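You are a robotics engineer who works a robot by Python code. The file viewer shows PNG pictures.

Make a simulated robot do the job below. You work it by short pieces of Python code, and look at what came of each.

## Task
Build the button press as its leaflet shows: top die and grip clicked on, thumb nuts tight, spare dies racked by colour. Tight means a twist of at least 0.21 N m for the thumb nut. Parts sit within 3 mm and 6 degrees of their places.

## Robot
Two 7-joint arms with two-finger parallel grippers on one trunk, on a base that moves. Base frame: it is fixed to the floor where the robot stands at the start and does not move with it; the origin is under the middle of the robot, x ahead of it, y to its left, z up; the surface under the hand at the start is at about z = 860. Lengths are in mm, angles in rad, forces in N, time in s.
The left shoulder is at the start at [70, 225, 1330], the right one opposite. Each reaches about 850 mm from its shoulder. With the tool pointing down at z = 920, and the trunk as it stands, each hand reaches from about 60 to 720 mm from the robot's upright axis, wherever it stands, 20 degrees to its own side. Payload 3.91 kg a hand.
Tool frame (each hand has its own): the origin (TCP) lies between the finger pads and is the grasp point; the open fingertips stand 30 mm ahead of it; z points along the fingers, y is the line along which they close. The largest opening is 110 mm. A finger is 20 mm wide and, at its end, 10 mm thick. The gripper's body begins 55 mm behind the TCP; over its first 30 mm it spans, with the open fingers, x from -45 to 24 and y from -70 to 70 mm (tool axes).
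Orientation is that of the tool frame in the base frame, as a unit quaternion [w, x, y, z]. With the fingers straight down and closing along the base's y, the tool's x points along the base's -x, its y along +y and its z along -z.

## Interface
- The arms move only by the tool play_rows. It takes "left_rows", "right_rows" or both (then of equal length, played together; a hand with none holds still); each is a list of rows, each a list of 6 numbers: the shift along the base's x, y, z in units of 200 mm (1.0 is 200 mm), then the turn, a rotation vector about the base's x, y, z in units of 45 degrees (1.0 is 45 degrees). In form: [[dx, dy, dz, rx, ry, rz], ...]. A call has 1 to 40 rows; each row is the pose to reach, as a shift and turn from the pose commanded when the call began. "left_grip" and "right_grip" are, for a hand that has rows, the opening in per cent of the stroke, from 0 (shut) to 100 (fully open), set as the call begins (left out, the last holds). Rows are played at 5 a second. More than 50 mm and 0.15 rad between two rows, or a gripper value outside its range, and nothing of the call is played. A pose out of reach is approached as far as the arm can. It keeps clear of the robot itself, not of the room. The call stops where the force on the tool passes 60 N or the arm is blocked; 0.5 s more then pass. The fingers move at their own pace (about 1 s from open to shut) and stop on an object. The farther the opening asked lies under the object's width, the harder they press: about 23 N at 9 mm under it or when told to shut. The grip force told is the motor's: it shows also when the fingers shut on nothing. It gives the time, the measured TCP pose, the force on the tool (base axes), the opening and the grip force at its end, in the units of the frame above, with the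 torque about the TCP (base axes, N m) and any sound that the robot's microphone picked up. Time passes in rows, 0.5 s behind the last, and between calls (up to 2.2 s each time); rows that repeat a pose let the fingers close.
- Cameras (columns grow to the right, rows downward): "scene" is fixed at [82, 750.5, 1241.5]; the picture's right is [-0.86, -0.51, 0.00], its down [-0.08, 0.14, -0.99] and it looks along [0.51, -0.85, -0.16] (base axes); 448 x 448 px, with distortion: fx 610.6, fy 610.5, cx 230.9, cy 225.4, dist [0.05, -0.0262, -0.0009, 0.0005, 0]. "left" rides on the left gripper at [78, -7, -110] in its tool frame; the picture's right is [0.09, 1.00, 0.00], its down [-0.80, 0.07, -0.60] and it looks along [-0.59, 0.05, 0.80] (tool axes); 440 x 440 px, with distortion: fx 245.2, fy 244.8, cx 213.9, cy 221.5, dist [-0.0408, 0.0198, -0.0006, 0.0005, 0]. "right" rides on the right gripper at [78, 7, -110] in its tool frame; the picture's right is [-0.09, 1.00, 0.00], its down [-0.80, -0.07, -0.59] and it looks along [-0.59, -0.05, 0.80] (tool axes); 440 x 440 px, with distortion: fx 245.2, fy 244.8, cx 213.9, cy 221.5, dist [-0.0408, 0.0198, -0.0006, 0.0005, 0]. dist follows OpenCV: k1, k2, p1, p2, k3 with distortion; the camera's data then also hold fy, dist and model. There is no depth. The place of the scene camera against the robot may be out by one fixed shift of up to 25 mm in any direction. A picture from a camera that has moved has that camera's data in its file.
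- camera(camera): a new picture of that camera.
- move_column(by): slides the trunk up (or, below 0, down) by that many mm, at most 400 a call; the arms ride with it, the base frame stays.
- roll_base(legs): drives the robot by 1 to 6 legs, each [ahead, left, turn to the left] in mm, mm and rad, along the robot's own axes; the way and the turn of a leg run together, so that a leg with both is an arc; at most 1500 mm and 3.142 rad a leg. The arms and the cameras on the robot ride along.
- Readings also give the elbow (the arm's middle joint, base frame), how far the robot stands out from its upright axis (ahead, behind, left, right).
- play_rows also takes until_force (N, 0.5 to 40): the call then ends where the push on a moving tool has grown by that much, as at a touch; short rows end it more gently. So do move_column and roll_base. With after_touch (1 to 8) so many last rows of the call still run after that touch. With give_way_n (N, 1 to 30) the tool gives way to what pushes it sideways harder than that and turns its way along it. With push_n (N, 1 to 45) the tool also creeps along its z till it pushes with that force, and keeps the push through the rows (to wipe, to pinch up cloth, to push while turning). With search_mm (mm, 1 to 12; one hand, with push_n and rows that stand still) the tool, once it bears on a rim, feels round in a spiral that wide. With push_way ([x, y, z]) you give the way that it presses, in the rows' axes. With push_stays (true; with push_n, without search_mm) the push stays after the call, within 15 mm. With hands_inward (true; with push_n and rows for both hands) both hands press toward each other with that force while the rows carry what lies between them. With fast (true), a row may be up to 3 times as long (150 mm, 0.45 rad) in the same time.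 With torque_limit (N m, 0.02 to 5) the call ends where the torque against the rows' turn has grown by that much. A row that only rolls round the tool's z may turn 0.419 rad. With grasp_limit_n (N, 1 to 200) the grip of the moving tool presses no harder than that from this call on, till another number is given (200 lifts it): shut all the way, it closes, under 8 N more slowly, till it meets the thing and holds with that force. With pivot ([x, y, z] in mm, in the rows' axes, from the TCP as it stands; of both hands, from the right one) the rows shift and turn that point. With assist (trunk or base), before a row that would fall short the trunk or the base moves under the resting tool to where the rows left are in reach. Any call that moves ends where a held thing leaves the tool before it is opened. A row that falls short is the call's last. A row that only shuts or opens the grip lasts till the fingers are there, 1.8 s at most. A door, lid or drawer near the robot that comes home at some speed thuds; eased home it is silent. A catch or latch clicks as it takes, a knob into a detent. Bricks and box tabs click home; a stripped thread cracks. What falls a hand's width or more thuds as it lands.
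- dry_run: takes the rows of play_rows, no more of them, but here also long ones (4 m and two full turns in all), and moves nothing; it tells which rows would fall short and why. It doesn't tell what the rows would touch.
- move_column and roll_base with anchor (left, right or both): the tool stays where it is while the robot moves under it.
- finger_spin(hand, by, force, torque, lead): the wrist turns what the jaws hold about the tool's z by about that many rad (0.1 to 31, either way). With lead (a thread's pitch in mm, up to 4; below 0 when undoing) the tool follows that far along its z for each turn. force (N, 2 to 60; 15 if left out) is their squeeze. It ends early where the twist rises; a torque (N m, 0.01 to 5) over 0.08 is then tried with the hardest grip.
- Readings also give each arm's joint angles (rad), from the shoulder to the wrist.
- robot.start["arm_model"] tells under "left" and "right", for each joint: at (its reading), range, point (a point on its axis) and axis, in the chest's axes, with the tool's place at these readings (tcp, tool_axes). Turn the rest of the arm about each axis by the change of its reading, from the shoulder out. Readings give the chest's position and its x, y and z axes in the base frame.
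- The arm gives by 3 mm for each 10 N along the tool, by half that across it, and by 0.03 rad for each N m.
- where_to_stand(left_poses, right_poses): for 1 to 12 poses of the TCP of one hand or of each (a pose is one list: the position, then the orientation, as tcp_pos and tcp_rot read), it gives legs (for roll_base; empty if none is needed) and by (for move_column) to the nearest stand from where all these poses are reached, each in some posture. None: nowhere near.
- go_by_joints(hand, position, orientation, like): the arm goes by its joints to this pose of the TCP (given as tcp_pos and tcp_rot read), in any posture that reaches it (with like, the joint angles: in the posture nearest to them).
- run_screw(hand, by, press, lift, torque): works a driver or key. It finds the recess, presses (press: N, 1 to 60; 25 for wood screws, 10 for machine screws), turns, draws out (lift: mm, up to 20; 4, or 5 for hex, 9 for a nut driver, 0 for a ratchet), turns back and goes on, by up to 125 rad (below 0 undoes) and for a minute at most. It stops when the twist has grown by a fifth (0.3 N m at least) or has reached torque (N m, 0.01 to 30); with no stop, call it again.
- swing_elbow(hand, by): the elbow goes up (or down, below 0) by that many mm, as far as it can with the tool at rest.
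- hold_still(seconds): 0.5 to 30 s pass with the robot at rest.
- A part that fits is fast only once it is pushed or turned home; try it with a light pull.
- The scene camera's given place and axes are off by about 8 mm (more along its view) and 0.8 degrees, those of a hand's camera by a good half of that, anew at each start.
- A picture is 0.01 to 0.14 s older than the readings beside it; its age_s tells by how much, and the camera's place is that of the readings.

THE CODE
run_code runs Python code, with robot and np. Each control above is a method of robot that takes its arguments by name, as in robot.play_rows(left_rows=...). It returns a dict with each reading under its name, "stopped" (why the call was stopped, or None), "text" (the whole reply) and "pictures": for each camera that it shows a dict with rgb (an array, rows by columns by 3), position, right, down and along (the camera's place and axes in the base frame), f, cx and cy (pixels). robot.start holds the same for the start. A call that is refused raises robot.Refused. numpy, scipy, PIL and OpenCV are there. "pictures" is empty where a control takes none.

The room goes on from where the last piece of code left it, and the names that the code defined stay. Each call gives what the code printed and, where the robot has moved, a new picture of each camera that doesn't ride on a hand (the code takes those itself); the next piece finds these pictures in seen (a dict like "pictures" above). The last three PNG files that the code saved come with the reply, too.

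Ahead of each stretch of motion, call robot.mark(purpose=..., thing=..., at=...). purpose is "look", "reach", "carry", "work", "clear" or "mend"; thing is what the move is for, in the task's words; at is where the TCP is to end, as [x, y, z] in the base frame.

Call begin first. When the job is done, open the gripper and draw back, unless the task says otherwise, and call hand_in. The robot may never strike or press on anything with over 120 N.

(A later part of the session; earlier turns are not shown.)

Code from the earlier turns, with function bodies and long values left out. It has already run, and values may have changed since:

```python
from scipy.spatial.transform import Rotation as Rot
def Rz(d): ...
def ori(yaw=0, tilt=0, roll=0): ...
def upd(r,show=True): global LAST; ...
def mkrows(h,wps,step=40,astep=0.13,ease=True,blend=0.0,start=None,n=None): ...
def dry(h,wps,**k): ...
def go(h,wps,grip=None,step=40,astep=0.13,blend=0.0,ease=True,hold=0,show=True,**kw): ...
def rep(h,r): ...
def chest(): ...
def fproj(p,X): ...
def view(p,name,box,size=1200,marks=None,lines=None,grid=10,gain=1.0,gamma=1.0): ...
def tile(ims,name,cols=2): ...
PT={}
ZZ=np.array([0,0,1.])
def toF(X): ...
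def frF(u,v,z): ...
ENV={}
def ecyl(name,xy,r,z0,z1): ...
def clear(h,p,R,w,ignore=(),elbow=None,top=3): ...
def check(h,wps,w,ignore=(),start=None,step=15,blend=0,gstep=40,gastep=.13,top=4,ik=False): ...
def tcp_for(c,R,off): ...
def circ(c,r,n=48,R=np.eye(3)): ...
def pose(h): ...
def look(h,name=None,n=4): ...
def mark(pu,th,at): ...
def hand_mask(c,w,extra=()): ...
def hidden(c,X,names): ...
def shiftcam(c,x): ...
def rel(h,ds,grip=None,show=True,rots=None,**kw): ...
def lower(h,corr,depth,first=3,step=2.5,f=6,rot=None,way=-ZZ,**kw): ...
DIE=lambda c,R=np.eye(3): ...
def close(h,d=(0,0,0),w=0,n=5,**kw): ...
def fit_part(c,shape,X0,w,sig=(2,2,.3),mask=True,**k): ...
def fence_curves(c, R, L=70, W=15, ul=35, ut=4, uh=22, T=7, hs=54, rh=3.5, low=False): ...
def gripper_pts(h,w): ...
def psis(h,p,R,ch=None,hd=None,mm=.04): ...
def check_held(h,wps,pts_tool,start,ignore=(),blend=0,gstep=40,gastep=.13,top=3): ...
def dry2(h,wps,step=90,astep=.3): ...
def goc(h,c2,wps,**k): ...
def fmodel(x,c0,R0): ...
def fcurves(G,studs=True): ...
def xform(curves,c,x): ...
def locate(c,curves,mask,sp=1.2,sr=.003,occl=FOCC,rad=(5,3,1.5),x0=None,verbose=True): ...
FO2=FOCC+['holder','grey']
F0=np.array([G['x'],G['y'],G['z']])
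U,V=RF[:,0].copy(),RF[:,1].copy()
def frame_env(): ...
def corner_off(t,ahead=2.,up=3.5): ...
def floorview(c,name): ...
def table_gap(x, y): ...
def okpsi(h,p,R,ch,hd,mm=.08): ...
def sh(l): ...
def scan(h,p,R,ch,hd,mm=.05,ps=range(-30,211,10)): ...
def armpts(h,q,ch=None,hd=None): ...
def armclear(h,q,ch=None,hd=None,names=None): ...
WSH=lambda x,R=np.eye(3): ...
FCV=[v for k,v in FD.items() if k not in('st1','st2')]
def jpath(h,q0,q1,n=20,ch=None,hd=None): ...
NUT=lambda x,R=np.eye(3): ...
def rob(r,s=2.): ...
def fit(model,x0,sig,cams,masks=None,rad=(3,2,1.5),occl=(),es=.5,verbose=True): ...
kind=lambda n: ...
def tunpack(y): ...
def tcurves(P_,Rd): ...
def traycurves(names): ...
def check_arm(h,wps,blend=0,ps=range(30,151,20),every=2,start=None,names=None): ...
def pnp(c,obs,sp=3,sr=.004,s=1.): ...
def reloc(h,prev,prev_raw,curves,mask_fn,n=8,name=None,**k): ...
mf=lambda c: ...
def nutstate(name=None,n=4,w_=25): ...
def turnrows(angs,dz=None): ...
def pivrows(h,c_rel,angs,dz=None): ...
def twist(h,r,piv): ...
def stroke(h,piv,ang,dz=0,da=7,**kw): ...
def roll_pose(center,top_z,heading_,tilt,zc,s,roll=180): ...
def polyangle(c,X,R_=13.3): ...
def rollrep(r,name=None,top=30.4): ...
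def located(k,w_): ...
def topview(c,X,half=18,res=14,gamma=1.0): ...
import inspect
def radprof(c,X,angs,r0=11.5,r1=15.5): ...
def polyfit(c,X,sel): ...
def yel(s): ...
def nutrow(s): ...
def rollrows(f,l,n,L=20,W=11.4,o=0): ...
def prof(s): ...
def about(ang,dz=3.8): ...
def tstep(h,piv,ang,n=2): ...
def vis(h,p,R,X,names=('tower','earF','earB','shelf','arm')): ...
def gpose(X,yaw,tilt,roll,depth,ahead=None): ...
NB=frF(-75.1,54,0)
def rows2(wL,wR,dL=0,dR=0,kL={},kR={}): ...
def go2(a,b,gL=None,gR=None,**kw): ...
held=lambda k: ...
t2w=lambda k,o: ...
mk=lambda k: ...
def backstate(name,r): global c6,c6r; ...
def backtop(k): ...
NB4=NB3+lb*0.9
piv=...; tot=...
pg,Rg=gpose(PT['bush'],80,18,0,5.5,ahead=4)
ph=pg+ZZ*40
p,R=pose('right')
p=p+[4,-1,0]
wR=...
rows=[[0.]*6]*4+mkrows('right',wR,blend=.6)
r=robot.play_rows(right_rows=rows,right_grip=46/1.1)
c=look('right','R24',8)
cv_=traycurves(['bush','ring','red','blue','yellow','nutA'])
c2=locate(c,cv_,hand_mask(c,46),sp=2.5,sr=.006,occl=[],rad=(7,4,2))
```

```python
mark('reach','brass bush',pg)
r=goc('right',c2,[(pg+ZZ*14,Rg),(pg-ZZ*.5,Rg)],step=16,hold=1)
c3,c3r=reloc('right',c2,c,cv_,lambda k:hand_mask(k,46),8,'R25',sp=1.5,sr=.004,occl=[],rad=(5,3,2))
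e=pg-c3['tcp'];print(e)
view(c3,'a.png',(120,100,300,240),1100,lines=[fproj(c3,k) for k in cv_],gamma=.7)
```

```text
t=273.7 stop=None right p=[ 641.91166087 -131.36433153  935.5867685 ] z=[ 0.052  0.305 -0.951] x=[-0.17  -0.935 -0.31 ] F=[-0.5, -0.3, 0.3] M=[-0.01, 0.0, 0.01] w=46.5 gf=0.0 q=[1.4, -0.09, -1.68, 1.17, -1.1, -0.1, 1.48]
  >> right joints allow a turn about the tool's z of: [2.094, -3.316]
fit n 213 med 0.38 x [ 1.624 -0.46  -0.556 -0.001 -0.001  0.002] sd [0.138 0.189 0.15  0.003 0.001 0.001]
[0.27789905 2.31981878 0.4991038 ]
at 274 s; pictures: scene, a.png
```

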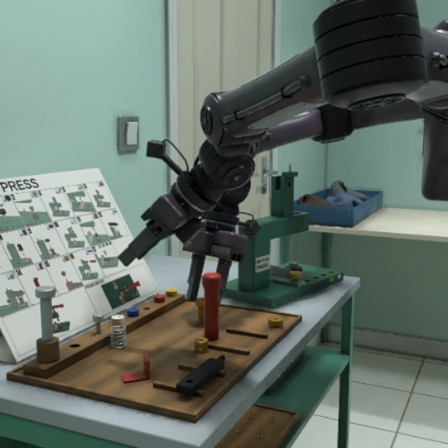

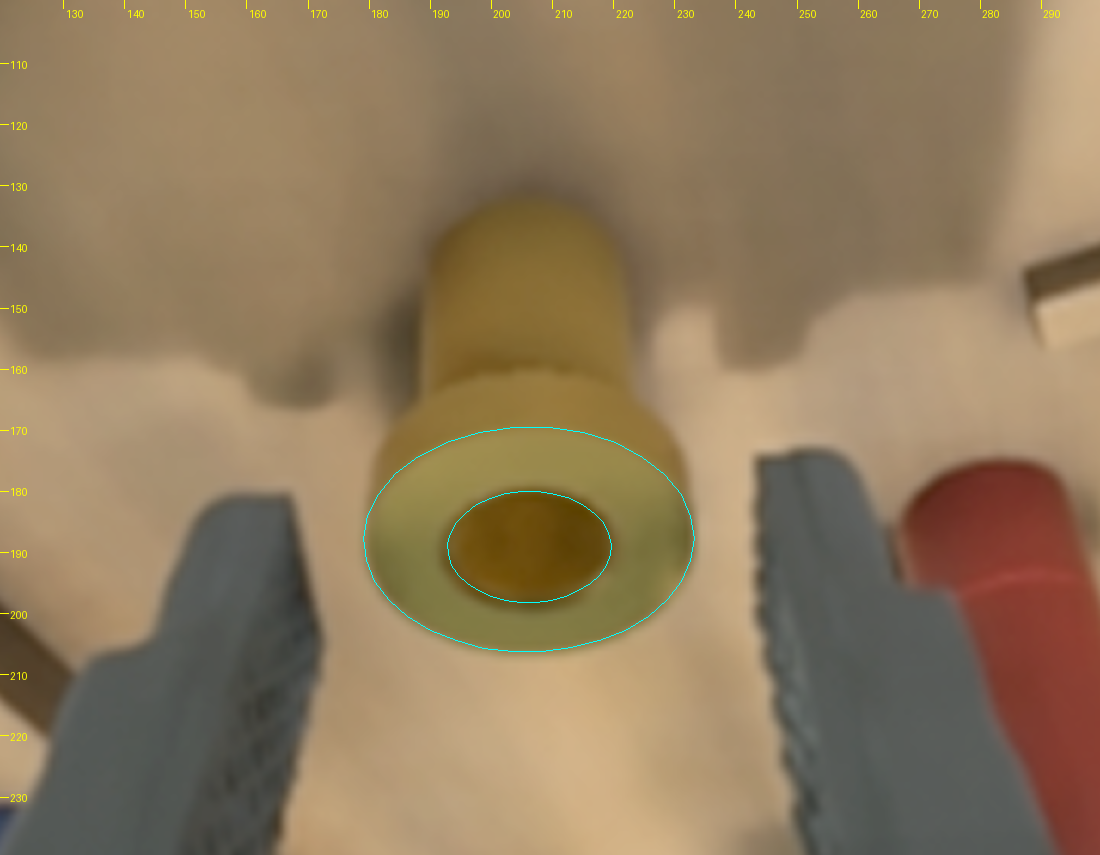

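```python
r=close('right',(0.3,2.3,0),n=5)
c4,c4r=reloc('right',c3,c3r,traycurves(['ring','red','yellow']),lambda k:hand_mask(k,34),8,'g_bush',sp=1.2,sr=.003,occl=[],rad=(4,3,2))
BUSH=lambda x,R=np.eye(3):[circ(x,16.87,48,R),circ(x,8.45,32,R)]
Xn=fit_part(c4,BUSH,PT['bush'].copy(),34,sig=(2,2,.2),rad=(3,2,1.5))
boff=c4['R'].T@(Xn-c4['tcp']);bup=c4['R'].T@ZZ;print(Xn-PT['bush'],boff,corner_off(18,4,5.5))
view(c4,'a.png',(140,110,280,230),1100,lines=[fproj(c4,k) for k in BUSH(Xn)+[circ(Xn-ZZ*7,16.87,40),circ(Xn-ZZ*43.7,12,40)]],gamma=.7)
ENV.pop('bush')
Rb=ori(80.9,18);phb=tcp_for(frF(0,0,141.2+43.7+12),Rb,boff);print(phb)
p,R=pose('right')
wR=[(p+ZZ*40+[0,-5,0],R),([690,-250,1090],ori(80,18)),([705,-400,1135],ori(80,18)),([672,-500,1128],Rb),(phb,Rb)]
bpts=np.vstack([circ(boff+bup*z,r_,12,c4['R'].T) for z,r_ in((0,17),(-7,17),(-25,12),(-43.7,12))])
check('right',wR,34,blend=.8,ignore=['tray','table']);check_held('right',wR,bpts,ignore=['tray','table'],blend=.8);dry('right',wR,blend=.8)
```

```text
t=274.8 stop=None right p=[ 642.34808    -129.30818993  935.42021161] z=[ 0.05   0.304 -0.951] x=[-0.172 -0.936 -0.308] F=[0.7, 0.2, 0.7] M=[0.01, 0.0, -0.01] w=33.2 gf=23.3 q=[1.4, -0.1, -1.68, 1.15, -1.1, -0.09, 1.48]
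  >> right joints allow a turn about the tool's z of: [2.094, -3.142]
fit n 123 med 0.36 x [ 0.309  1.693  0.077  0.001  0.001 -0.004] sd [0.231 0.232 0.452 0.003 0.003 0.002]
fit n 78 med 0.23 x [ 645.512 -127.669  909.209] sd [0.151 0.237 0.192]
[ 0.72295774 -0.05118935  0.023489  ] [ 5.43419302 -0.09423313 24.75208341] [-4.49618047  0.         26.00525714]
[ 629.45595646 -481.96458104 1103.75002719]
clear [(6.0, 'finger', 'earB', [683.0, -468.0, 1130.0]), (17.7, 'finger', 'earF', [629.0, -482.0, 1104.0]), (17.7, 'finger', 'tower', [629.0, -482.0, 1104.0]), (26.5, 'finger', 'shelf', [683.0, -468.0, 1130.0])]
Traceback (most recent call last):
  File "code132", line 12, in <module>
    check('right',wR,34,blend=.8,ignore=['tray','table']);check_held('right',wR,bpts,ignore=['tray','table'],blend=.8);dry('right',wR,blend=.8)
                                                          ~~~~~~~~~~^^^^^^^^^^^^^^^^^^^^^^^^^^^^^^^^^^^^^^^^^^^^^^^^^^
TypeError: check_held() missing 1 required positional argument: 'start'
at 275 s; pictures: scene, a.png
```

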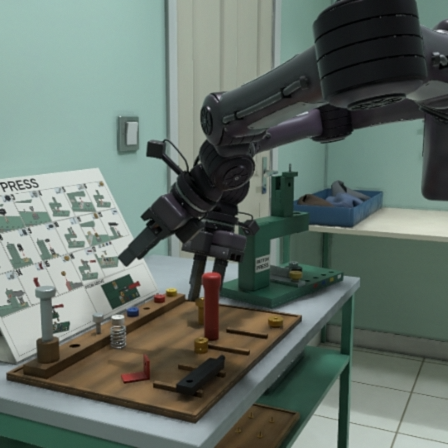

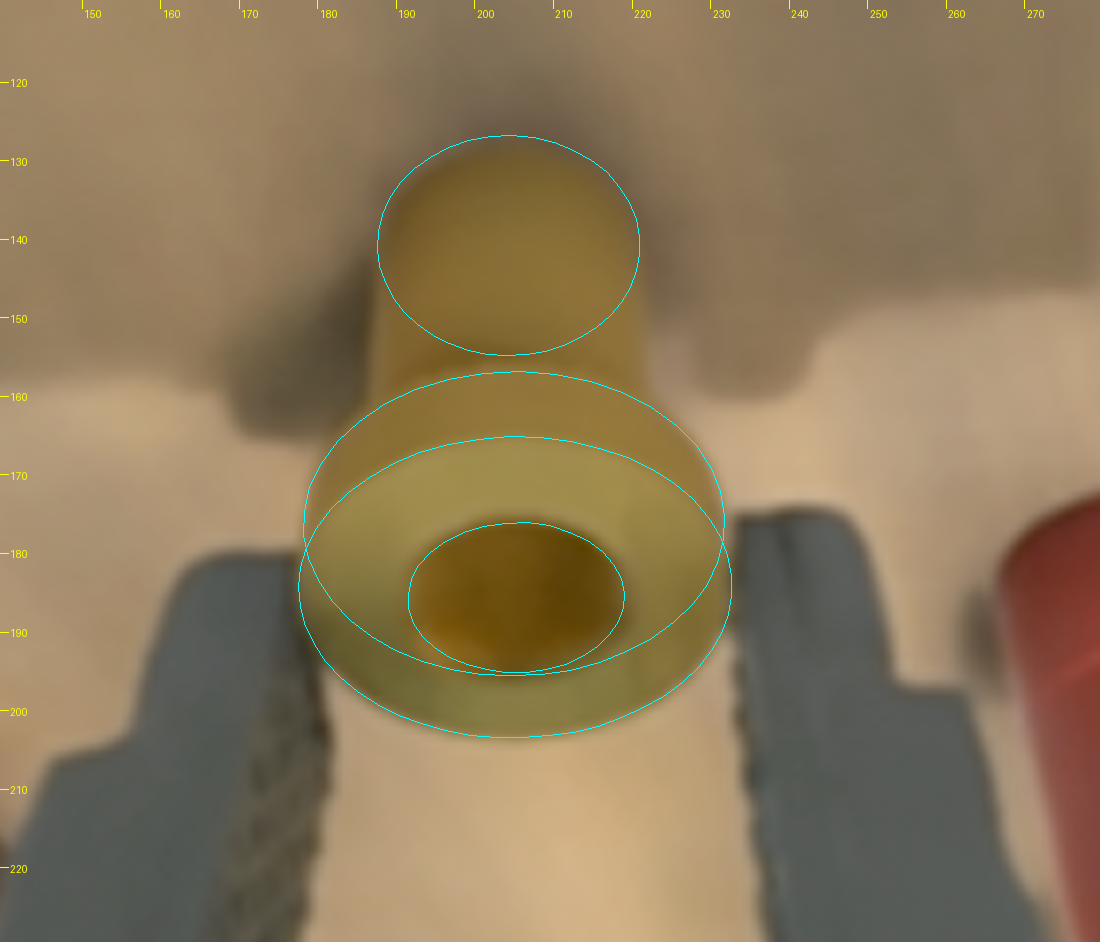

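```python
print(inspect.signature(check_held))
for wR in([(p+ZZ*35+[0,-8,0],R),([590,-250,1050],ori(80,18)),([555,-400,1105],ori(80,18)),([575,-505,1112],Rb),(phb+[0,-6,3],Rb),(phb,Rb)],
          [(p+ZZ*35+[0,-8,0],R),([705,-250,1080],ori(80,18)),([720,-400,1115],ori(80,18)),([690,-515,1115],Rb),(phb+[0,-6,3],Rb),(phb,Rb)]):
    check('right',wR,34,blend=.7,ignore=['tray','table']);check_held('right',wR,bpts,start=(p,R),ignore=['tray','table'],blend=.7);dry('right',wR,blend=.7);check_arm('right',wR,.7,ps=range(90,151,15),every=3)
```

```text
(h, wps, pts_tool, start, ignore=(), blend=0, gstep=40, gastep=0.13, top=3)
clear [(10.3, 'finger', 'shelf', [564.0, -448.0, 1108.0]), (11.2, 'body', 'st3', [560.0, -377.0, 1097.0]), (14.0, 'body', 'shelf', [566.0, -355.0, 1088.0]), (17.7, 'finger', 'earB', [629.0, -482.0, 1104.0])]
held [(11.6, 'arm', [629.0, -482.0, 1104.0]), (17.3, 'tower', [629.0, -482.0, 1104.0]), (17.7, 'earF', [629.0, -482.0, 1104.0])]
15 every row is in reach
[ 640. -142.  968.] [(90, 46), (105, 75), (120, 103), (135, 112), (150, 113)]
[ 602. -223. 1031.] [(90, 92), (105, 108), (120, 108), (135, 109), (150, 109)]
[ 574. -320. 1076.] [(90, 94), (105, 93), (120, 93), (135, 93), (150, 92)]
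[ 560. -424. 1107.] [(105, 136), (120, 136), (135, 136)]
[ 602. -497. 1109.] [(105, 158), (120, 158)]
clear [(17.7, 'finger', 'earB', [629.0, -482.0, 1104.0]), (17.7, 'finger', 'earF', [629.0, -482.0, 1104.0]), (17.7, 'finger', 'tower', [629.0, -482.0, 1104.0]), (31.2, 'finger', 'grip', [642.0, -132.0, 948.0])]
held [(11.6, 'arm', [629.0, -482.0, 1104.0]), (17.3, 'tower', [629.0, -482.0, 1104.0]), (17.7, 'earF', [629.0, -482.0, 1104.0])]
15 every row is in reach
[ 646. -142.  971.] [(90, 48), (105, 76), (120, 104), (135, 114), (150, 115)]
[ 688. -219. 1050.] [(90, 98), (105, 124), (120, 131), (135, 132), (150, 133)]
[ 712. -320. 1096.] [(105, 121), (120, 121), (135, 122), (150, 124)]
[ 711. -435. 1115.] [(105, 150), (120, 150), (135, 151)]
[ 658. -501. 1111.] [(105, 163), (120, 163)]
at 275 s; pictures: scene
```

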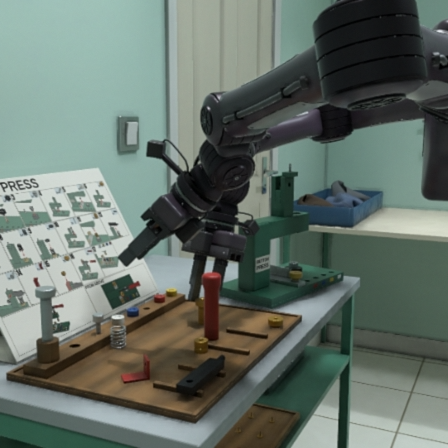

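```python
mark('carry','brass bush',tcp_for(frF(0,0,148.2),Rb,boff))
r=go('right',wR,blend=.7)
c=look('right','R26',8)
hb=lambda k:hand_mask(k,34,[k['tcp']+bpts@k['R'].T])
c2=locate(c,FCV,hb(c),sp=3,sr=.006,occl=FO2+['fence','fenceup'],rad=(8,4,1.5));print(c2['tcp']-c['tcp'],toF(t2w(c2,boff)).ravel(),toF(t2w(c2,boff-bup*43.7)).ravel())
hl=lambda k:[circ(t2w(k,boff-bup*z),r_,40) for z,r_ in((0,16.87),(0,8.45),(43.7,12))]
view(c2,'a.png',(40,0,400,280),1600,lines=[fproj(c2,k) for k in FCV+hl(c2)],gamma=.7,grid=20)
```

```text
t=278.3 stop=None right p=[ 627.33011053 -479.78554821 1106.53497569] z=[ 0.051  0.307 -0.95 ] x=[-0.148 -0.939 -0.311] F=[0.3, 0.2, -0.6] M=[-0.01, 0.03, 0.0] w=33.2 gf=23.0 q=[2.02, 1.05, -1.83, 2.09, -1.26, 0.33, 1.34]
  >> right joints allow a turn about the tool's z of: [1.571, -4.363]
fit n 164 med 0.15 x [ 1.948 -2.914 -0.418 -0.001  0.     0.002] sd [0.253 0.433 0.525 0.002 0.001 0.002]
[ 1.94779806 -2.91359153 -0.4179313 ] [  0.77409017  -0.3396808  199.24808811] [  0.70756885  -0.01009438 155.54938164]
at 278 s; pictures: scene, a.png
```

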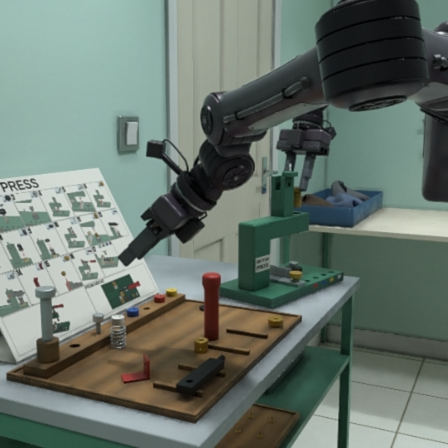

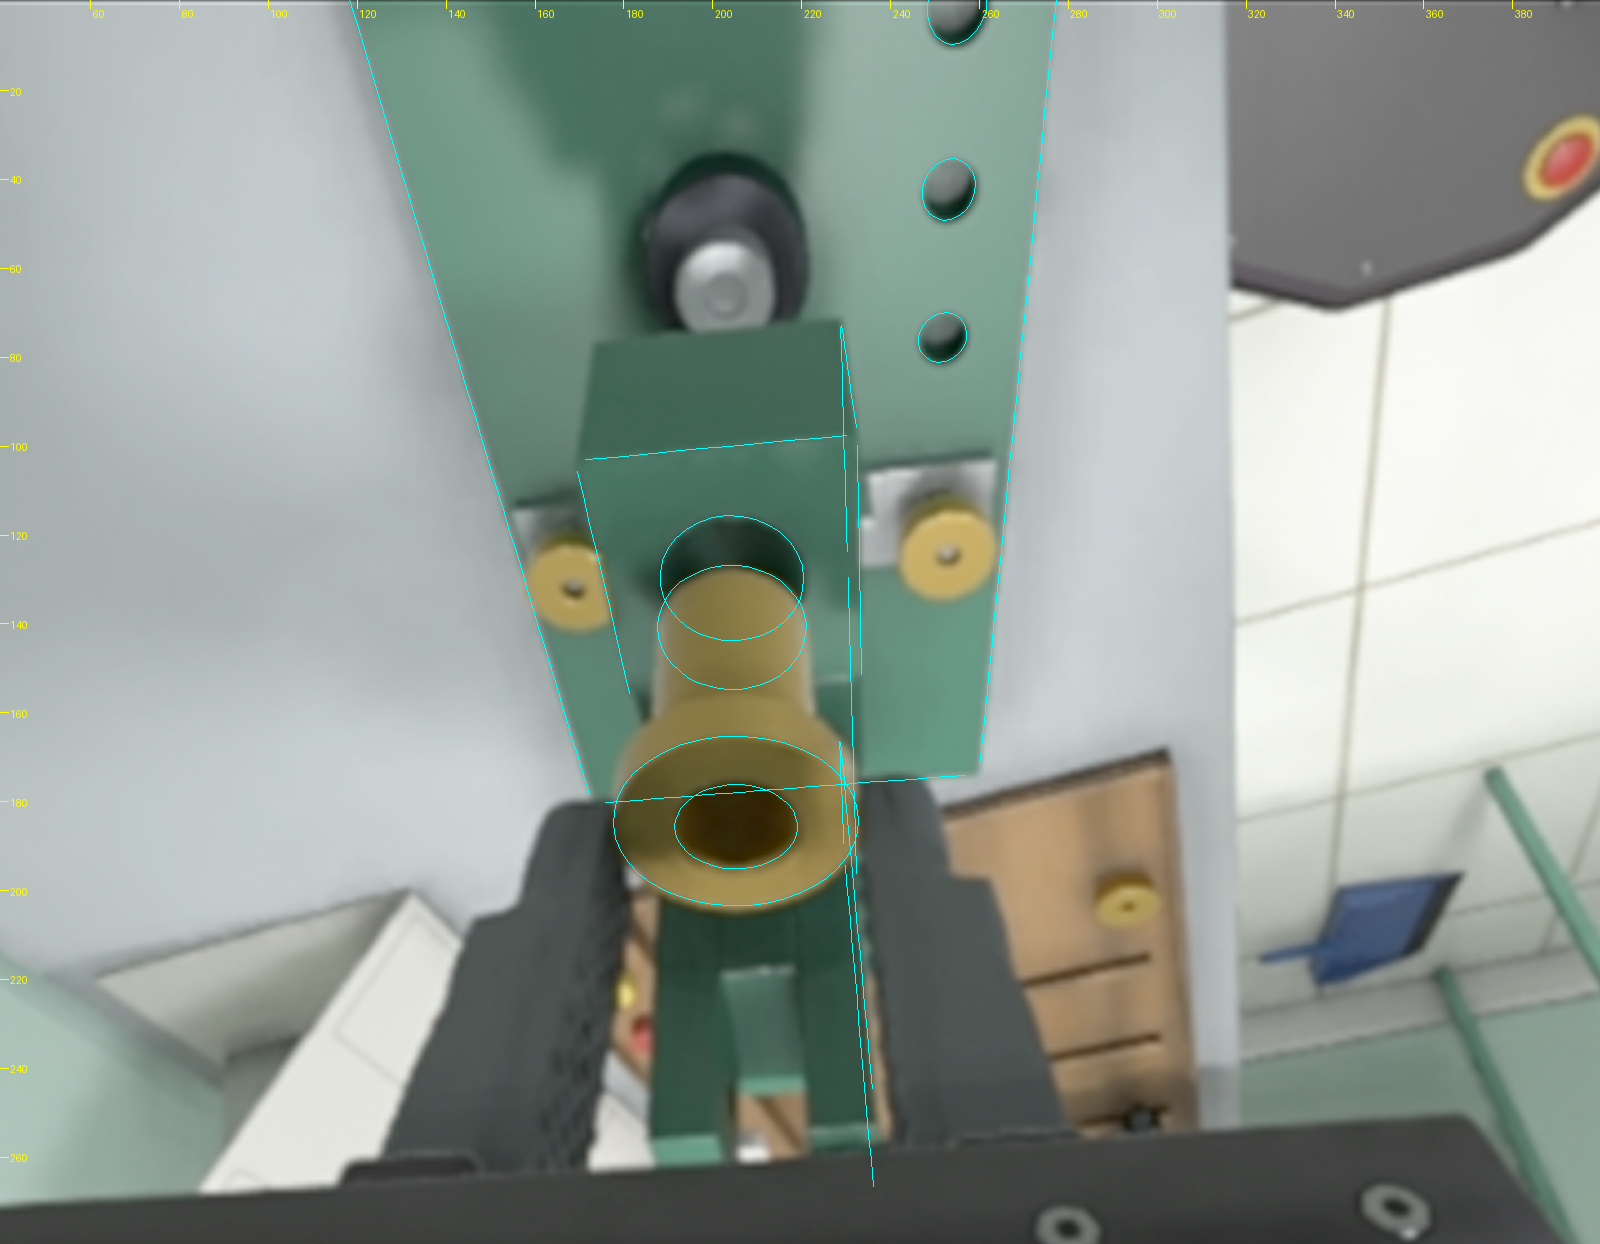

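```python
cc=locate(c2,FCV,hb(c2),sp=1,sr=.003,occl=FO2+['fence','fenceup'],rad=(2,1.5))
for nm,v in(('front',-54),('back',54)):
    m=np.zeros((440,440),np.uint8);m[:,174:236]=1
    x=fit(lambda x:[circ(frF(-74.6,v+x[1],x[0]),13.2,48)],np.array([27.,0]),[3,1],[cc],[m],rad=(3,2,1.5));print(nm,x)
tile([view(c2,None,(150,105,195,150),600,lines=[fproj(cc,k) for k in NUT(frF(-74.6,54,26.6))]),view(c2,None,(228,100,273,145),600,lines=[fproj(cc,k) for k in NUT(frF(-74.6,-54,26.6))]),view(c2,None,(180,110,230,160),600,lines=[fproj(c2,k) for k in [FCV[4]]+hl(c2)],gamma=.7)],'a.png',3)
```

```text
fit n 158 med 0.15 x [-0.061 -0.034  0.058  0.    -0.     0.   ] sd [0.23  0.36  0.458 0.002 0.001 0.002]
fit n 48 med 0.41 x [29.045  0.053] sd [0.539 0.309]
front [29.04453289  0.05307569]
fit n 34 med 0.39 x [28.805  0.267] sd [0.608 0.386]
back [28.80535385  0.26691893]
at 278 s; pictures: a.png
```

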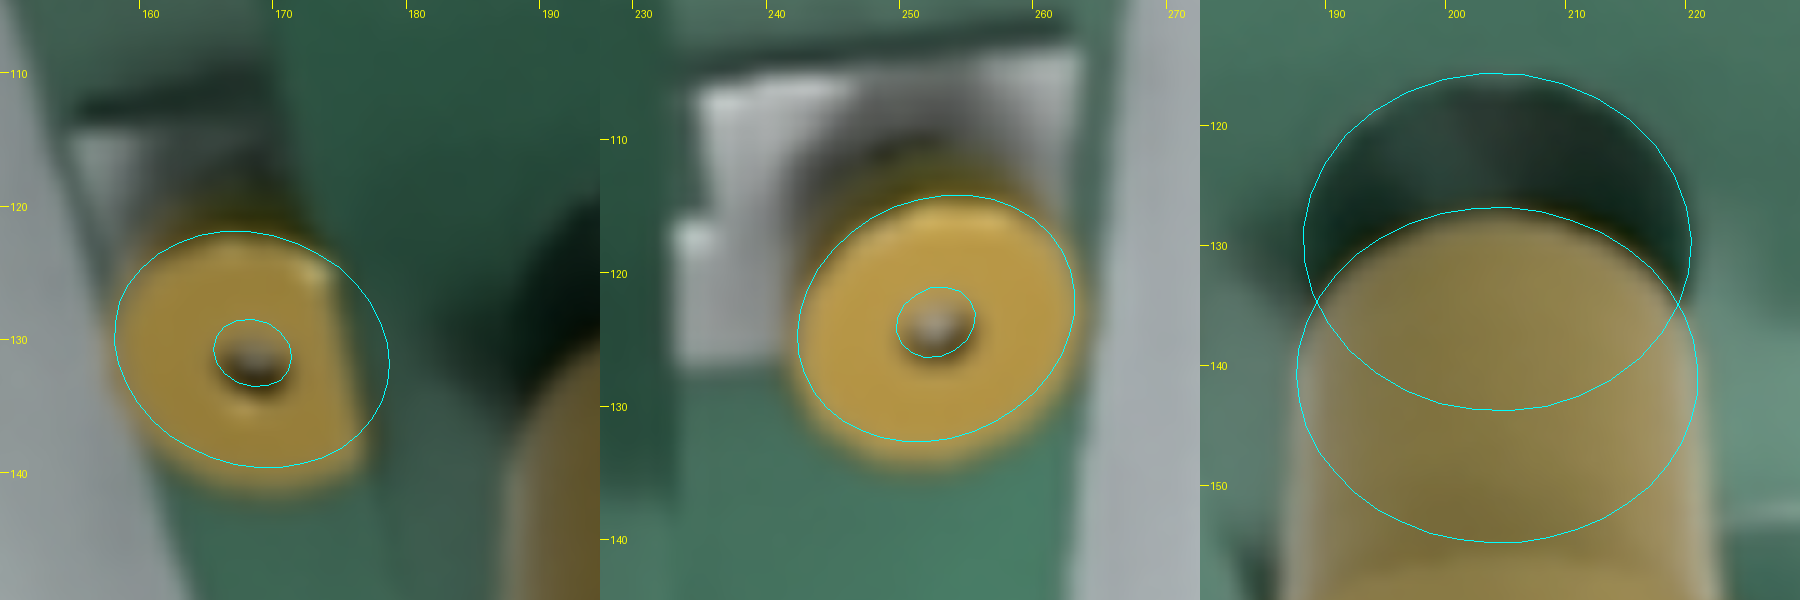

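```python
r=lower('right',-U*.4,53,first=6,step=5,f=5)
c3,c3r=reloc('right',c2,c,FCV,hb,8,'R27',sp=1.2,sr=.003,occl=FO2+['fence','fenceup'],rad=(4,2,1.5))
print(toF(t2w(c3,boff)).ravel(),toF(t2w(c3,boff-bup*43.7)).ravel())
view(c3,'a.png',(140,100,280,230),1000,lines=[fproj(c3,k) for k in [FCV[4]]+hl(c3)],gamma=.7)
```

```text
t=279.9 stop=stopped in row 5 (right hand): the force on the tool changed by as much as was asked; the commanded pose now lies on the row's line, as far along as the tool got right p=[ 629.435202   -479.80392924 1091.71052543] z=[ 0.05   0.309 -0.95 ] x=[-0.149 -0.938 -0.313] F=[-0.4, -0.1, -0.9] M=[-0.03, 0.04, 0.03] w=33.2 gf=22.8 q=[1.98, 1.05, -1.84, 2.08, -1.23, 0.3, 1.33]
  >> right joints allow a turn about the tool's z of: [1.745, -4.363]
  >> stopped in row 5 (right hand): the force on the tool changed by as much as was asked; the commanded pose now lies on the row's line, as far along as the tool got
fit n 151 med 0.16 x [ 0.23   0.187  0.737 -0.002 -0.     0.001] sd [0.205 0.384 0.448 0.002 0.001 0.002]
[ -0.0852589    1.96157325 185.12084548] [ -0.17956412   2.23690467 141.42181461]
at 280 s; pictures: scene, a.png
```

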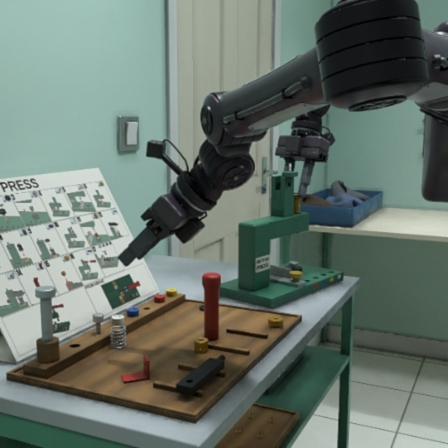

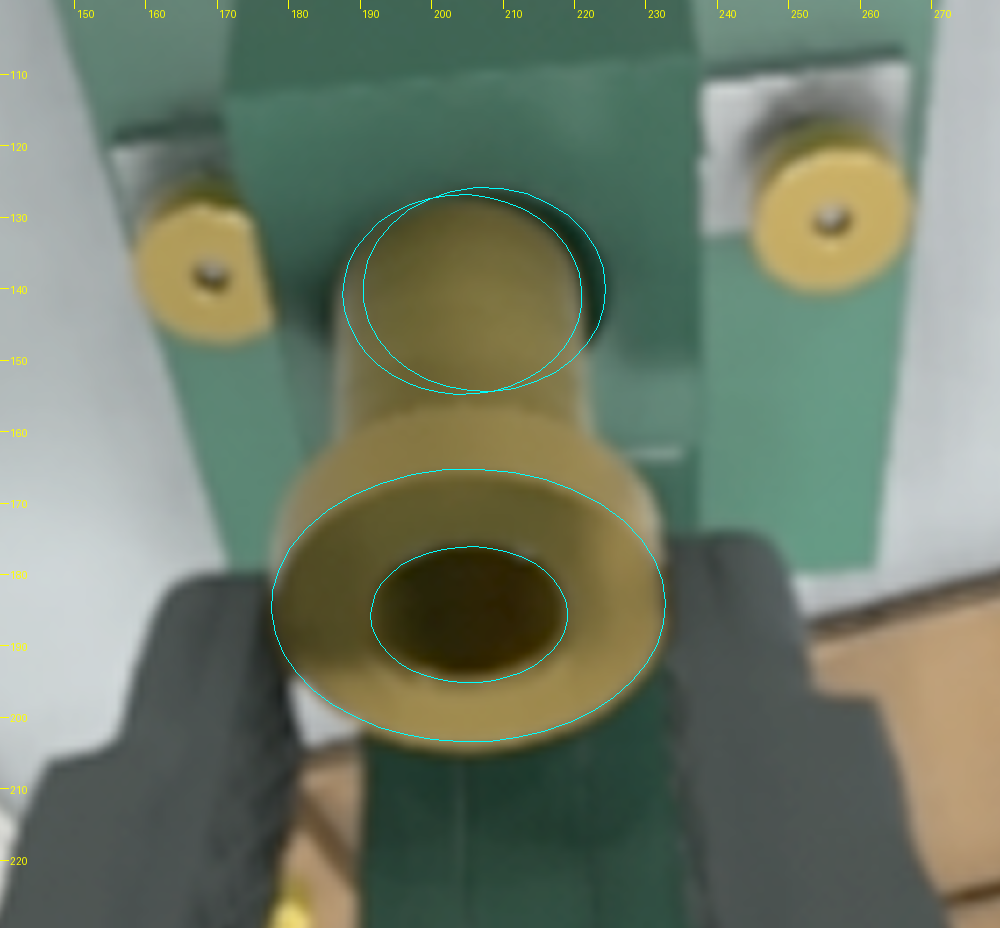

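```python
cr=-V*2.6+U*.4
r=rel('right',[cr+ZZ*.8]*2+[cr-ZZ*z for z in(1.5,4,8,13,18,23,28,33,36,39)],until_force=6)
c3,c3r=reloc('right',c3,c3r,FCV,hb,8,'R28',sp=1.2,sr=.003,occl=FO2+['fence','fenceup'],rad=(4,2,1.5))
print(toF(t2w(c3,boff)).ravel(),toF(t2w(c3,boff-bup*43.7)).ravel())
view(c3,'a.png',(140,100,280,230),1000,lines=[fproj(c3,k) for k in [FCV[4]]+hl(c3)],gamma=.7)
```

```text
t=281.4 stop=stopped in row 5 (right hand): the force on the tool changed by as much as was asked; the commanded pose now lies on the row's line, as far along as the tool got right p=[ 626.45087097 -482.83026076 1092.3222136 ] z=[ 0.05   0.308 -0.95 ] x=[-0.148 -0.938 -0.312] F=[0.1, -0.3, -1.0] M=[-0.05, 0.02, -0.01] w=33.0 gf=23.4 q=[1.98, 1.06, -1.83, 2.09, -1.24, 0.3, 1.33]
  >> right joints allow a turn about the tool's z of: [1.745, -4.363]
  >> stopped in row 5 (right hand): the force on the tool changed by as much as was asked; the commanded pose now lies on the row's line, as far along as the tool got
fit n 147 med 0.15 x [-1.263  1.783 -0.513  0.001  0.002 -0.   ] sd [0.195 0.407 0.462 0.002 0.001 0.002]
[  2.49330166  -1.52457592 185.12249608] [  2.41351587  -1.25994523 141.42337017]
at 281 s; pictures: scene, a.png
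```

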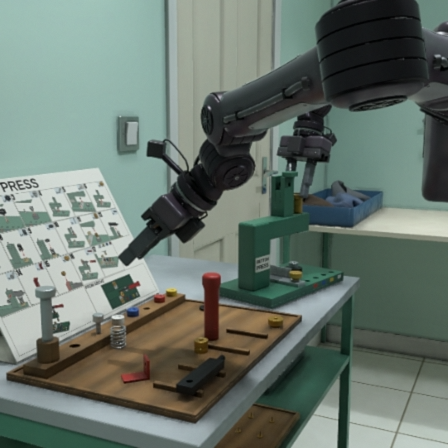

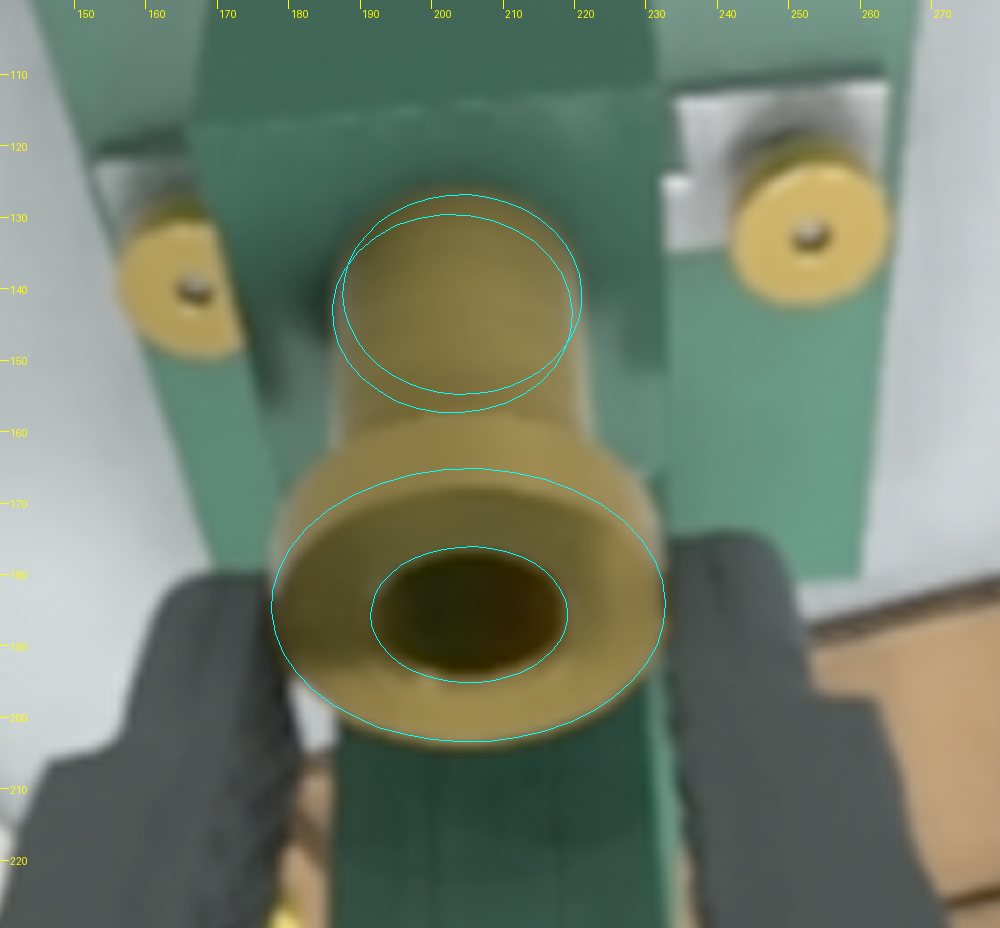

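```python
def bushcv(k,x):
    ax=k['R']@Rot.from_rotvec([x[3],x[4],0]).as_matrix()@bup;top=t2w(k,boff+x[:3])
    e1=np.cross(ax,k['R'][:,1]);e1/=np.linalg.norm(e1);e2=np.cross(ax,e1)
    if e1@(k['position']-top)<0: e1=-e1
    arc=lambda z,r_,a0,a1,n=24:top-ax*z+r_*(np.outer(np.cos(np.radians(np.linspace(a0,a1,n))),e1)+np.outer(np.sin(np.radians(np.linspace(a0,a1,n))),e2))
    return [arc(0,16.87,-70,70),arc(0,16.87,115,245),arc(0,8.45,0,360,40),arc(7,16.87,-35,35,12),arc(43.7,11.8,-70,70)],top,ax
for nm,k in(('hover',c2),('now',c3)):
    x=fit(lambda x:bushcv(k,x)[0],np.zeros(5),[1.5,.3,1.5,.01,.08],[k],[None],rad=(4,2.5,1.5))
    cv2_,top,ax=bushcv(k,x);print(nm,x,'top',toF(top).ravel(),'bottom',toF(top-ax*43.7).ravel(),'tilt',np.degrees(ax@U),np.degrees(ax@V))
xb=x
tile([view(c2,None,(165,115,245,210),900,gamma=.6),view(c3,None,(165,115,245,210),900,lines=[fproj(c3,j) for j in cv2_],gamma=.6)],'a.png')
```

```text
fit n 119 med 0.4 x [ 0.16   0.076 -0.493  0.001 -0.007] sd [0.314 0.133 0.664 0.006 0.006]
hover [ 0.15988366  0.07608784 -0.49291652  0.0007999  -0.0074784 ] top [  1.07926113  -0.41511597 199.66701419] bottom [  0.68585079  -0.05383673 155.97027855] tilt 0.5158066766655985 -0.47367908590572394
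fit n 119 med 0.41 x [-0.505  0.044 -0.371  0.005  0.044] sd [0.306 0.139 0.623 0.006 0.006]
now [-0.5054412   0.04358514 -0.37110479  0.0050831   0.04353411] top [  2.12818402  -1.5703618  185.6320861 ] bottom [  3.94965312  -1.08590549 141.97275087] tilt -2.388157715297427 -0.6351785291615812
at 281 s; pictures: a.png
```

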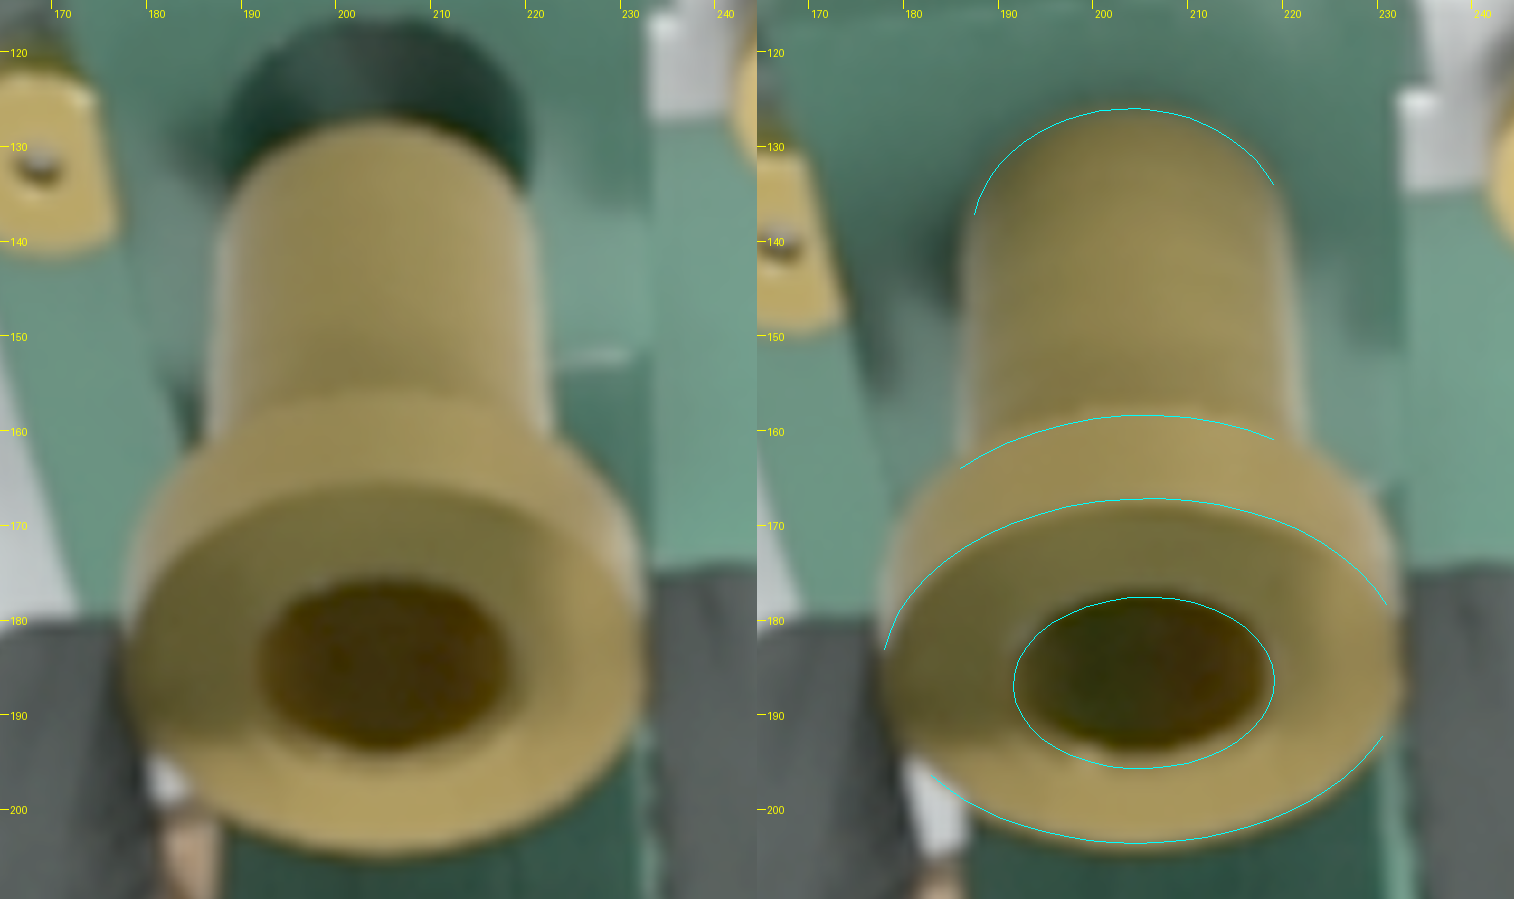

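```python
def bushstate(name):
    global c3,c3r,xb
    c3,c3r=reloc('right',c3,c3r,FCV,hb,8,name,sp=1.2,sr=.003,occl=FO2+['fence','fenceup'],rad=(4,2,1.5),verbose=False)
    xb=fit(lambda x:bushcv(c3,x)[0],xb,[1,.3,1,.01,.05],[c3],[None],rad=(3,2,1.5),verbose=False)
    cv2_,top,ax=bushcv(c3,xb);bot=top-ax*43.7;print('top',toF(top).ravel().round(2),'bottom',toF(bot).ravel().round(2),'tilt',np.degrees(ax@U).round(1),np.degrees(ax@V).round(1))
    view(c3,'a.png',(160,105,250,210),900,lines=[fproj(c3,j) for j in cv2_+[FCV[4]]],gamma=.6);return top,bot,ax
bot=top-ax*43.7;rv_=np.cross(ax,ZZ);Rd_=Rot.from_rotvec(rv_).as_matrix()
d=frF(0,0,144)+Rd_@(c3['tcp']-bot)-c3['tcp'];print(d)
mark('mend','brass bush',c3['tcp']+d)
r=rel('right',[d*[.3,.3,0]+ZZ*4,d+ZZ*2.5,d,d],rots=[rv_*.3,rv_,rv_,rv_])
top,bot,ax=bushstate('R29')
```

```text
[1.99489543 0.79512316 1.9254882 ]
t=282.3 stop=None right p=[ 627.71475786 -481.92360939 1095.36445923] z=[ 0.043  0.344 -0.938] x=[-0.151 -0.926 -0.346] F=[-0.5, 0.4, -0.6] M=[0.0, -0.02, 0.0] w=33.0 gf=23.2 q=[1.97, 1.08, -1.83, 2.08, -1.22, 0.32, 1.32]
  >> right joints allow a turn about the tool's z of: [1.745, -4.363]
top [ -0.21  -0.15 188.12] bottom [  0.13  -0.09 144.42] tilt -0.4 -0.1
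at 282 s; pictures: scene, a.png
```

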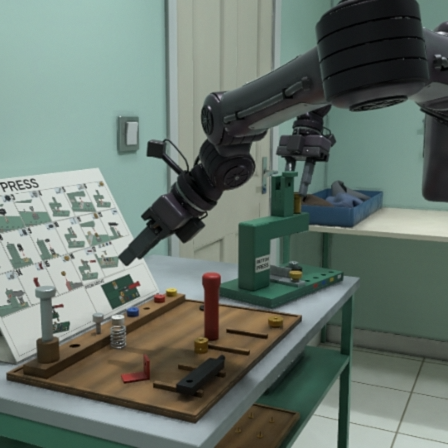

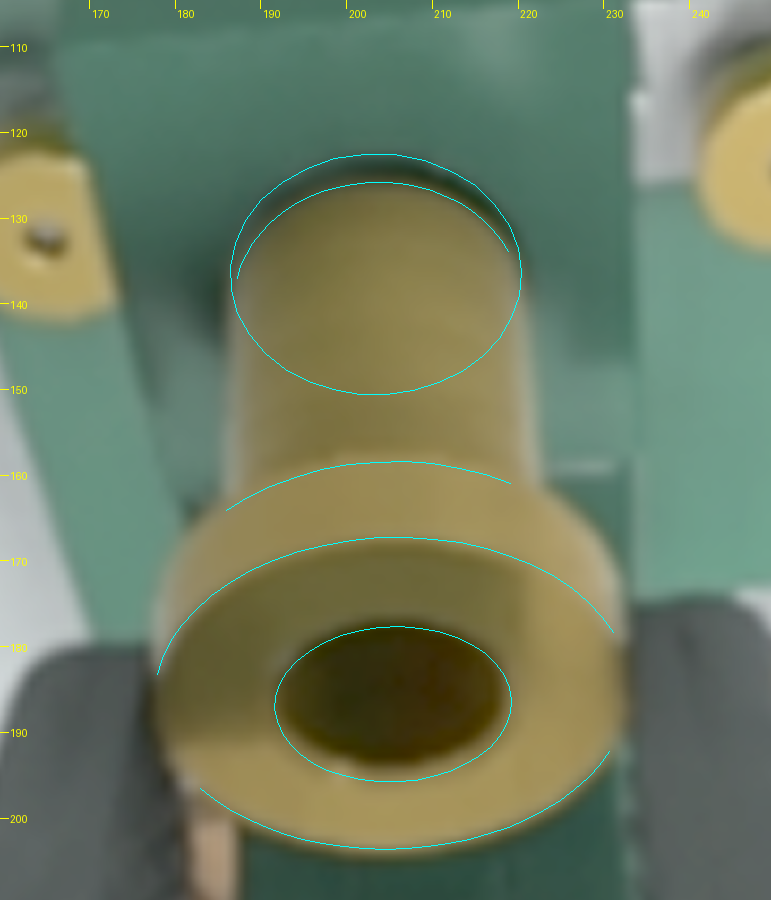

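```python
mark('carry','brass bush',c3['tcp']-ZZ*40)
r=rel('right',[-ZZ*z for z in(1.5,3,5,8,12,17,22,27,32,36,39,42)],until_force=6)
top,bot,ax=bushstate('R30')
```

```text
t=285.2 stop=stopped in row 12 (right hand): the force on the tool changed by as much as was asked; the commanded pose now lies on the row's line, as far along as the tool got right p=[ 627.98544991 -479.86568158 1055.90678542] z=[ 0.043  0.343 -0.938] x=[-0.151 -0.926 -0.345] F=[-1.0, -2.1, -0.3] M=[-0.1, 0.0, 0.02] w=33.0 gf=22.6 q=[1.88, 1.08, -1.86, 2.08, -1.15, 0.24, 1.29]
  >> right joints allow a turn about the tool's z of: [1.745, -4.363]
  >> stopped in row 12 (right hand): the force on the tool changed by as much as was asked; the commanded pose now lies on the row's line, as far along as the tool got
top [ -0.37  -0.38 150.27] bottom [ -0.99  -0.36 106.57] tilt 0.8 -0.0
at 285 s; pictures: scene, a.png
```

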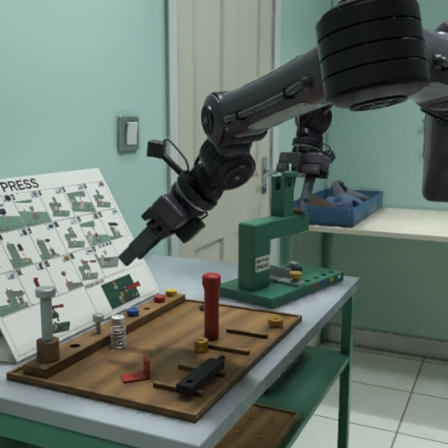

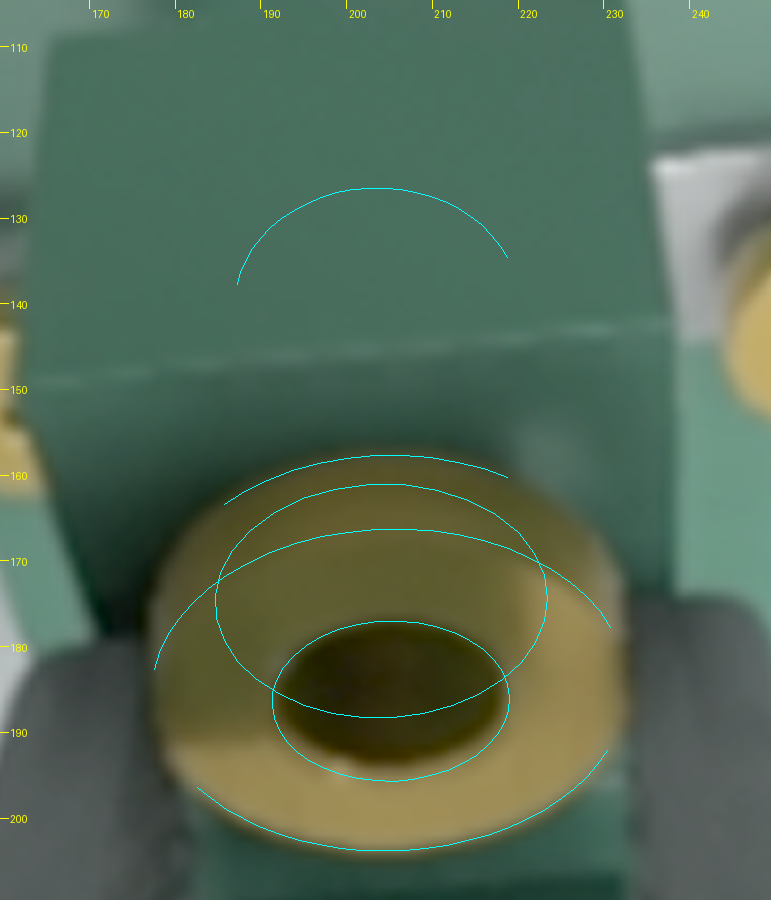

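```python
ecyl('bushP',frF(0,0,0),17,F0[2]+141,F0[2]+148.5)
def rng(h,p,R,ch):
    ps=psis(h,p,R,ch);s='';i=0
    while i<len(ps):
        j=i
        while j+1<len(ps) and ps[j+1]==ps[j]+10: j+=1
        s+=f'{ps[i]}..{ps[j]} ';i=j+1
    return s or '-'
ch0=chest();print(ch0)
for tilt in(33,45):
    print(tilt,[(y,clear('left',*gpose(frF(0,0,180),y,tilt,180,13,2),30,top=1)[0][0],clear('left',*gpose(frF(0,0,186),y,tilt,180,4,2),37,top=1)[0][0],clear('left',*gpose(frF(0,0,196),y,tilt,180,8,2),33,top=1)[0][0]) for y in(0,10,20,30,40,50)])
for dy,dz in((0,0),(-150,0),(-150,80),(-250,0),(-250,80)):
    ch=ch0+[0,dy,dz];print('== dy',dy,'dz',dz)
    for tilt in(33,45):
        print(' tilt',tilt,'place',[(y,rng('left',*gpose(frF(0,0,186),y,tilt,180,8,2),ch),rng('left',*gpose(frF(0,0,310),y,tilt,180,8,2),ch)) for y in(15,30,45)])
        print('    picks',[(n,rng('left',*gpose(PT[n],y,tilt,180,8,2),ch)) for n,y in(('spring',25),('ring',10),('ram',35))])
```

```text
[ 182.1 -342.  1284.6]
33 [(0, 3.8, 1.3, 3.2), (10, 4.5, 1.2, 3.1), (20, 5.0, 1.9, 4.1), (30, 5.3, 2.6, 4.5), (40, 6.5, 4.2, 5.5), (50, 8.5, 6.7, 7.7)]
45 [(0, 4.8, 1.4, 3.3), (10, 6.4, 3.1, 5.1), (20, 6.3, 3.2, 6.7), (30, 6.9, 4.2, 5.8), (40, 8.5, 6.2, 7.5), (50, 10.8, 9.0, 10.0)]
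== dy 0 dz 0
 tilt 33 place [(15, '-', '-'), (30, '-', '-'), (45, '-', '-')]
    picks [('spring', '-20..130 '), ('ring', '-20..0 20..140 '), ('ram', '-20..120 ')]
 tilt 45 place [(15, '-', '-'), (30, '-', '-'), (45, '-', '-')]
    picks [('spring', '-20..-10 20..120 '), ('ring', '-20..0 30..140 '), ('ram', '-20..0 20..120 ')]
== dy -150 dz 0
 tilt 33 place [(15, '140..150 ', '140..150 '), (30, '140..150 ', '150..150 '), (45, '150..150 ', '-')]
    picks [('spring', '-20..-10 10..120 '), ('ring', '-20..-10 10..130 '), ('ram', '-20..-10 10..120 ')]
 tilt 45 place [(15, '150..150 ', '150..150 '), (30, '-', '-'), (45, '-', '-')]
    picks [('spring', '-20..-20 10..120 '), ('ring', '-20..-10 20..120 '), ('ram', '-20..-10 10..120 ')]
== dy -150 dz 80
 tilt 33 place [(15, '10..50 130..150 ', '140..150 '), (30, '140..150 ', '150..150 '), (45, '150..150 ', '-')]
    picks [('spring', '-20..-10 10..130 '), ('ring', '-20..-10 10..130 '), ('ram', '-20..-10 10..130 ')]
 tilt 45 place [(15, '30..70 140..150 ', '150..150 '), (30, '-', '-'), (45, '-', '-')]
    picks [('spring', '-20..-10 20..130 '), ('ring', '-20..-20 20..120 '), ('ram', '-20..-10 10..130 ')]
== dy -250 dz 0
 tilt 33 place [(15, '130..150 ', '140..150 '), (30, '140..150 ', '150..150 '), (45, '150..150 ', '-')]
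    picks [('spring', '-20..-10 10..130 '), ('ring', '-20..120 '), ('ram', '-20..-10 20..140 ')]
 tilt 45 place [(15, '10..70 140..150 ', '140..150 '), (30, '150..150 ', '-'), (45, '-', '-')]
    picks [('spring', '-20..-20 10..120 '), ('ring', '-20..-20 10..120 '), ('ram', '-20..-10 10..130 ')]
== dy -250 dz 80
 tilt 33 place [(15, '0..60 120..150 ', '130..150 '), (30, '20..50 130..150 ', '140..150 '), (45, '140..150 ', '150..150 ')]
    picks [('spring', '-20..-10 20..140 '), ('ring', '-20..-10 10..130 '), ('ram', '-20..-10 20..50 150..150 ')]
 tilt 45 place [(15, '20..80 140..150 ', '140..150 '), (30, '30..70 150..150 ', '150..150 '), (45, '-', '-')]
    picks [('spring', '-20..-10 20..140 '), ('ring', '-20..-10 20..130 '), ('ram', '-20..-10 20..140 ')]
at 285 s; pictures: none, as the robot has not moved
```

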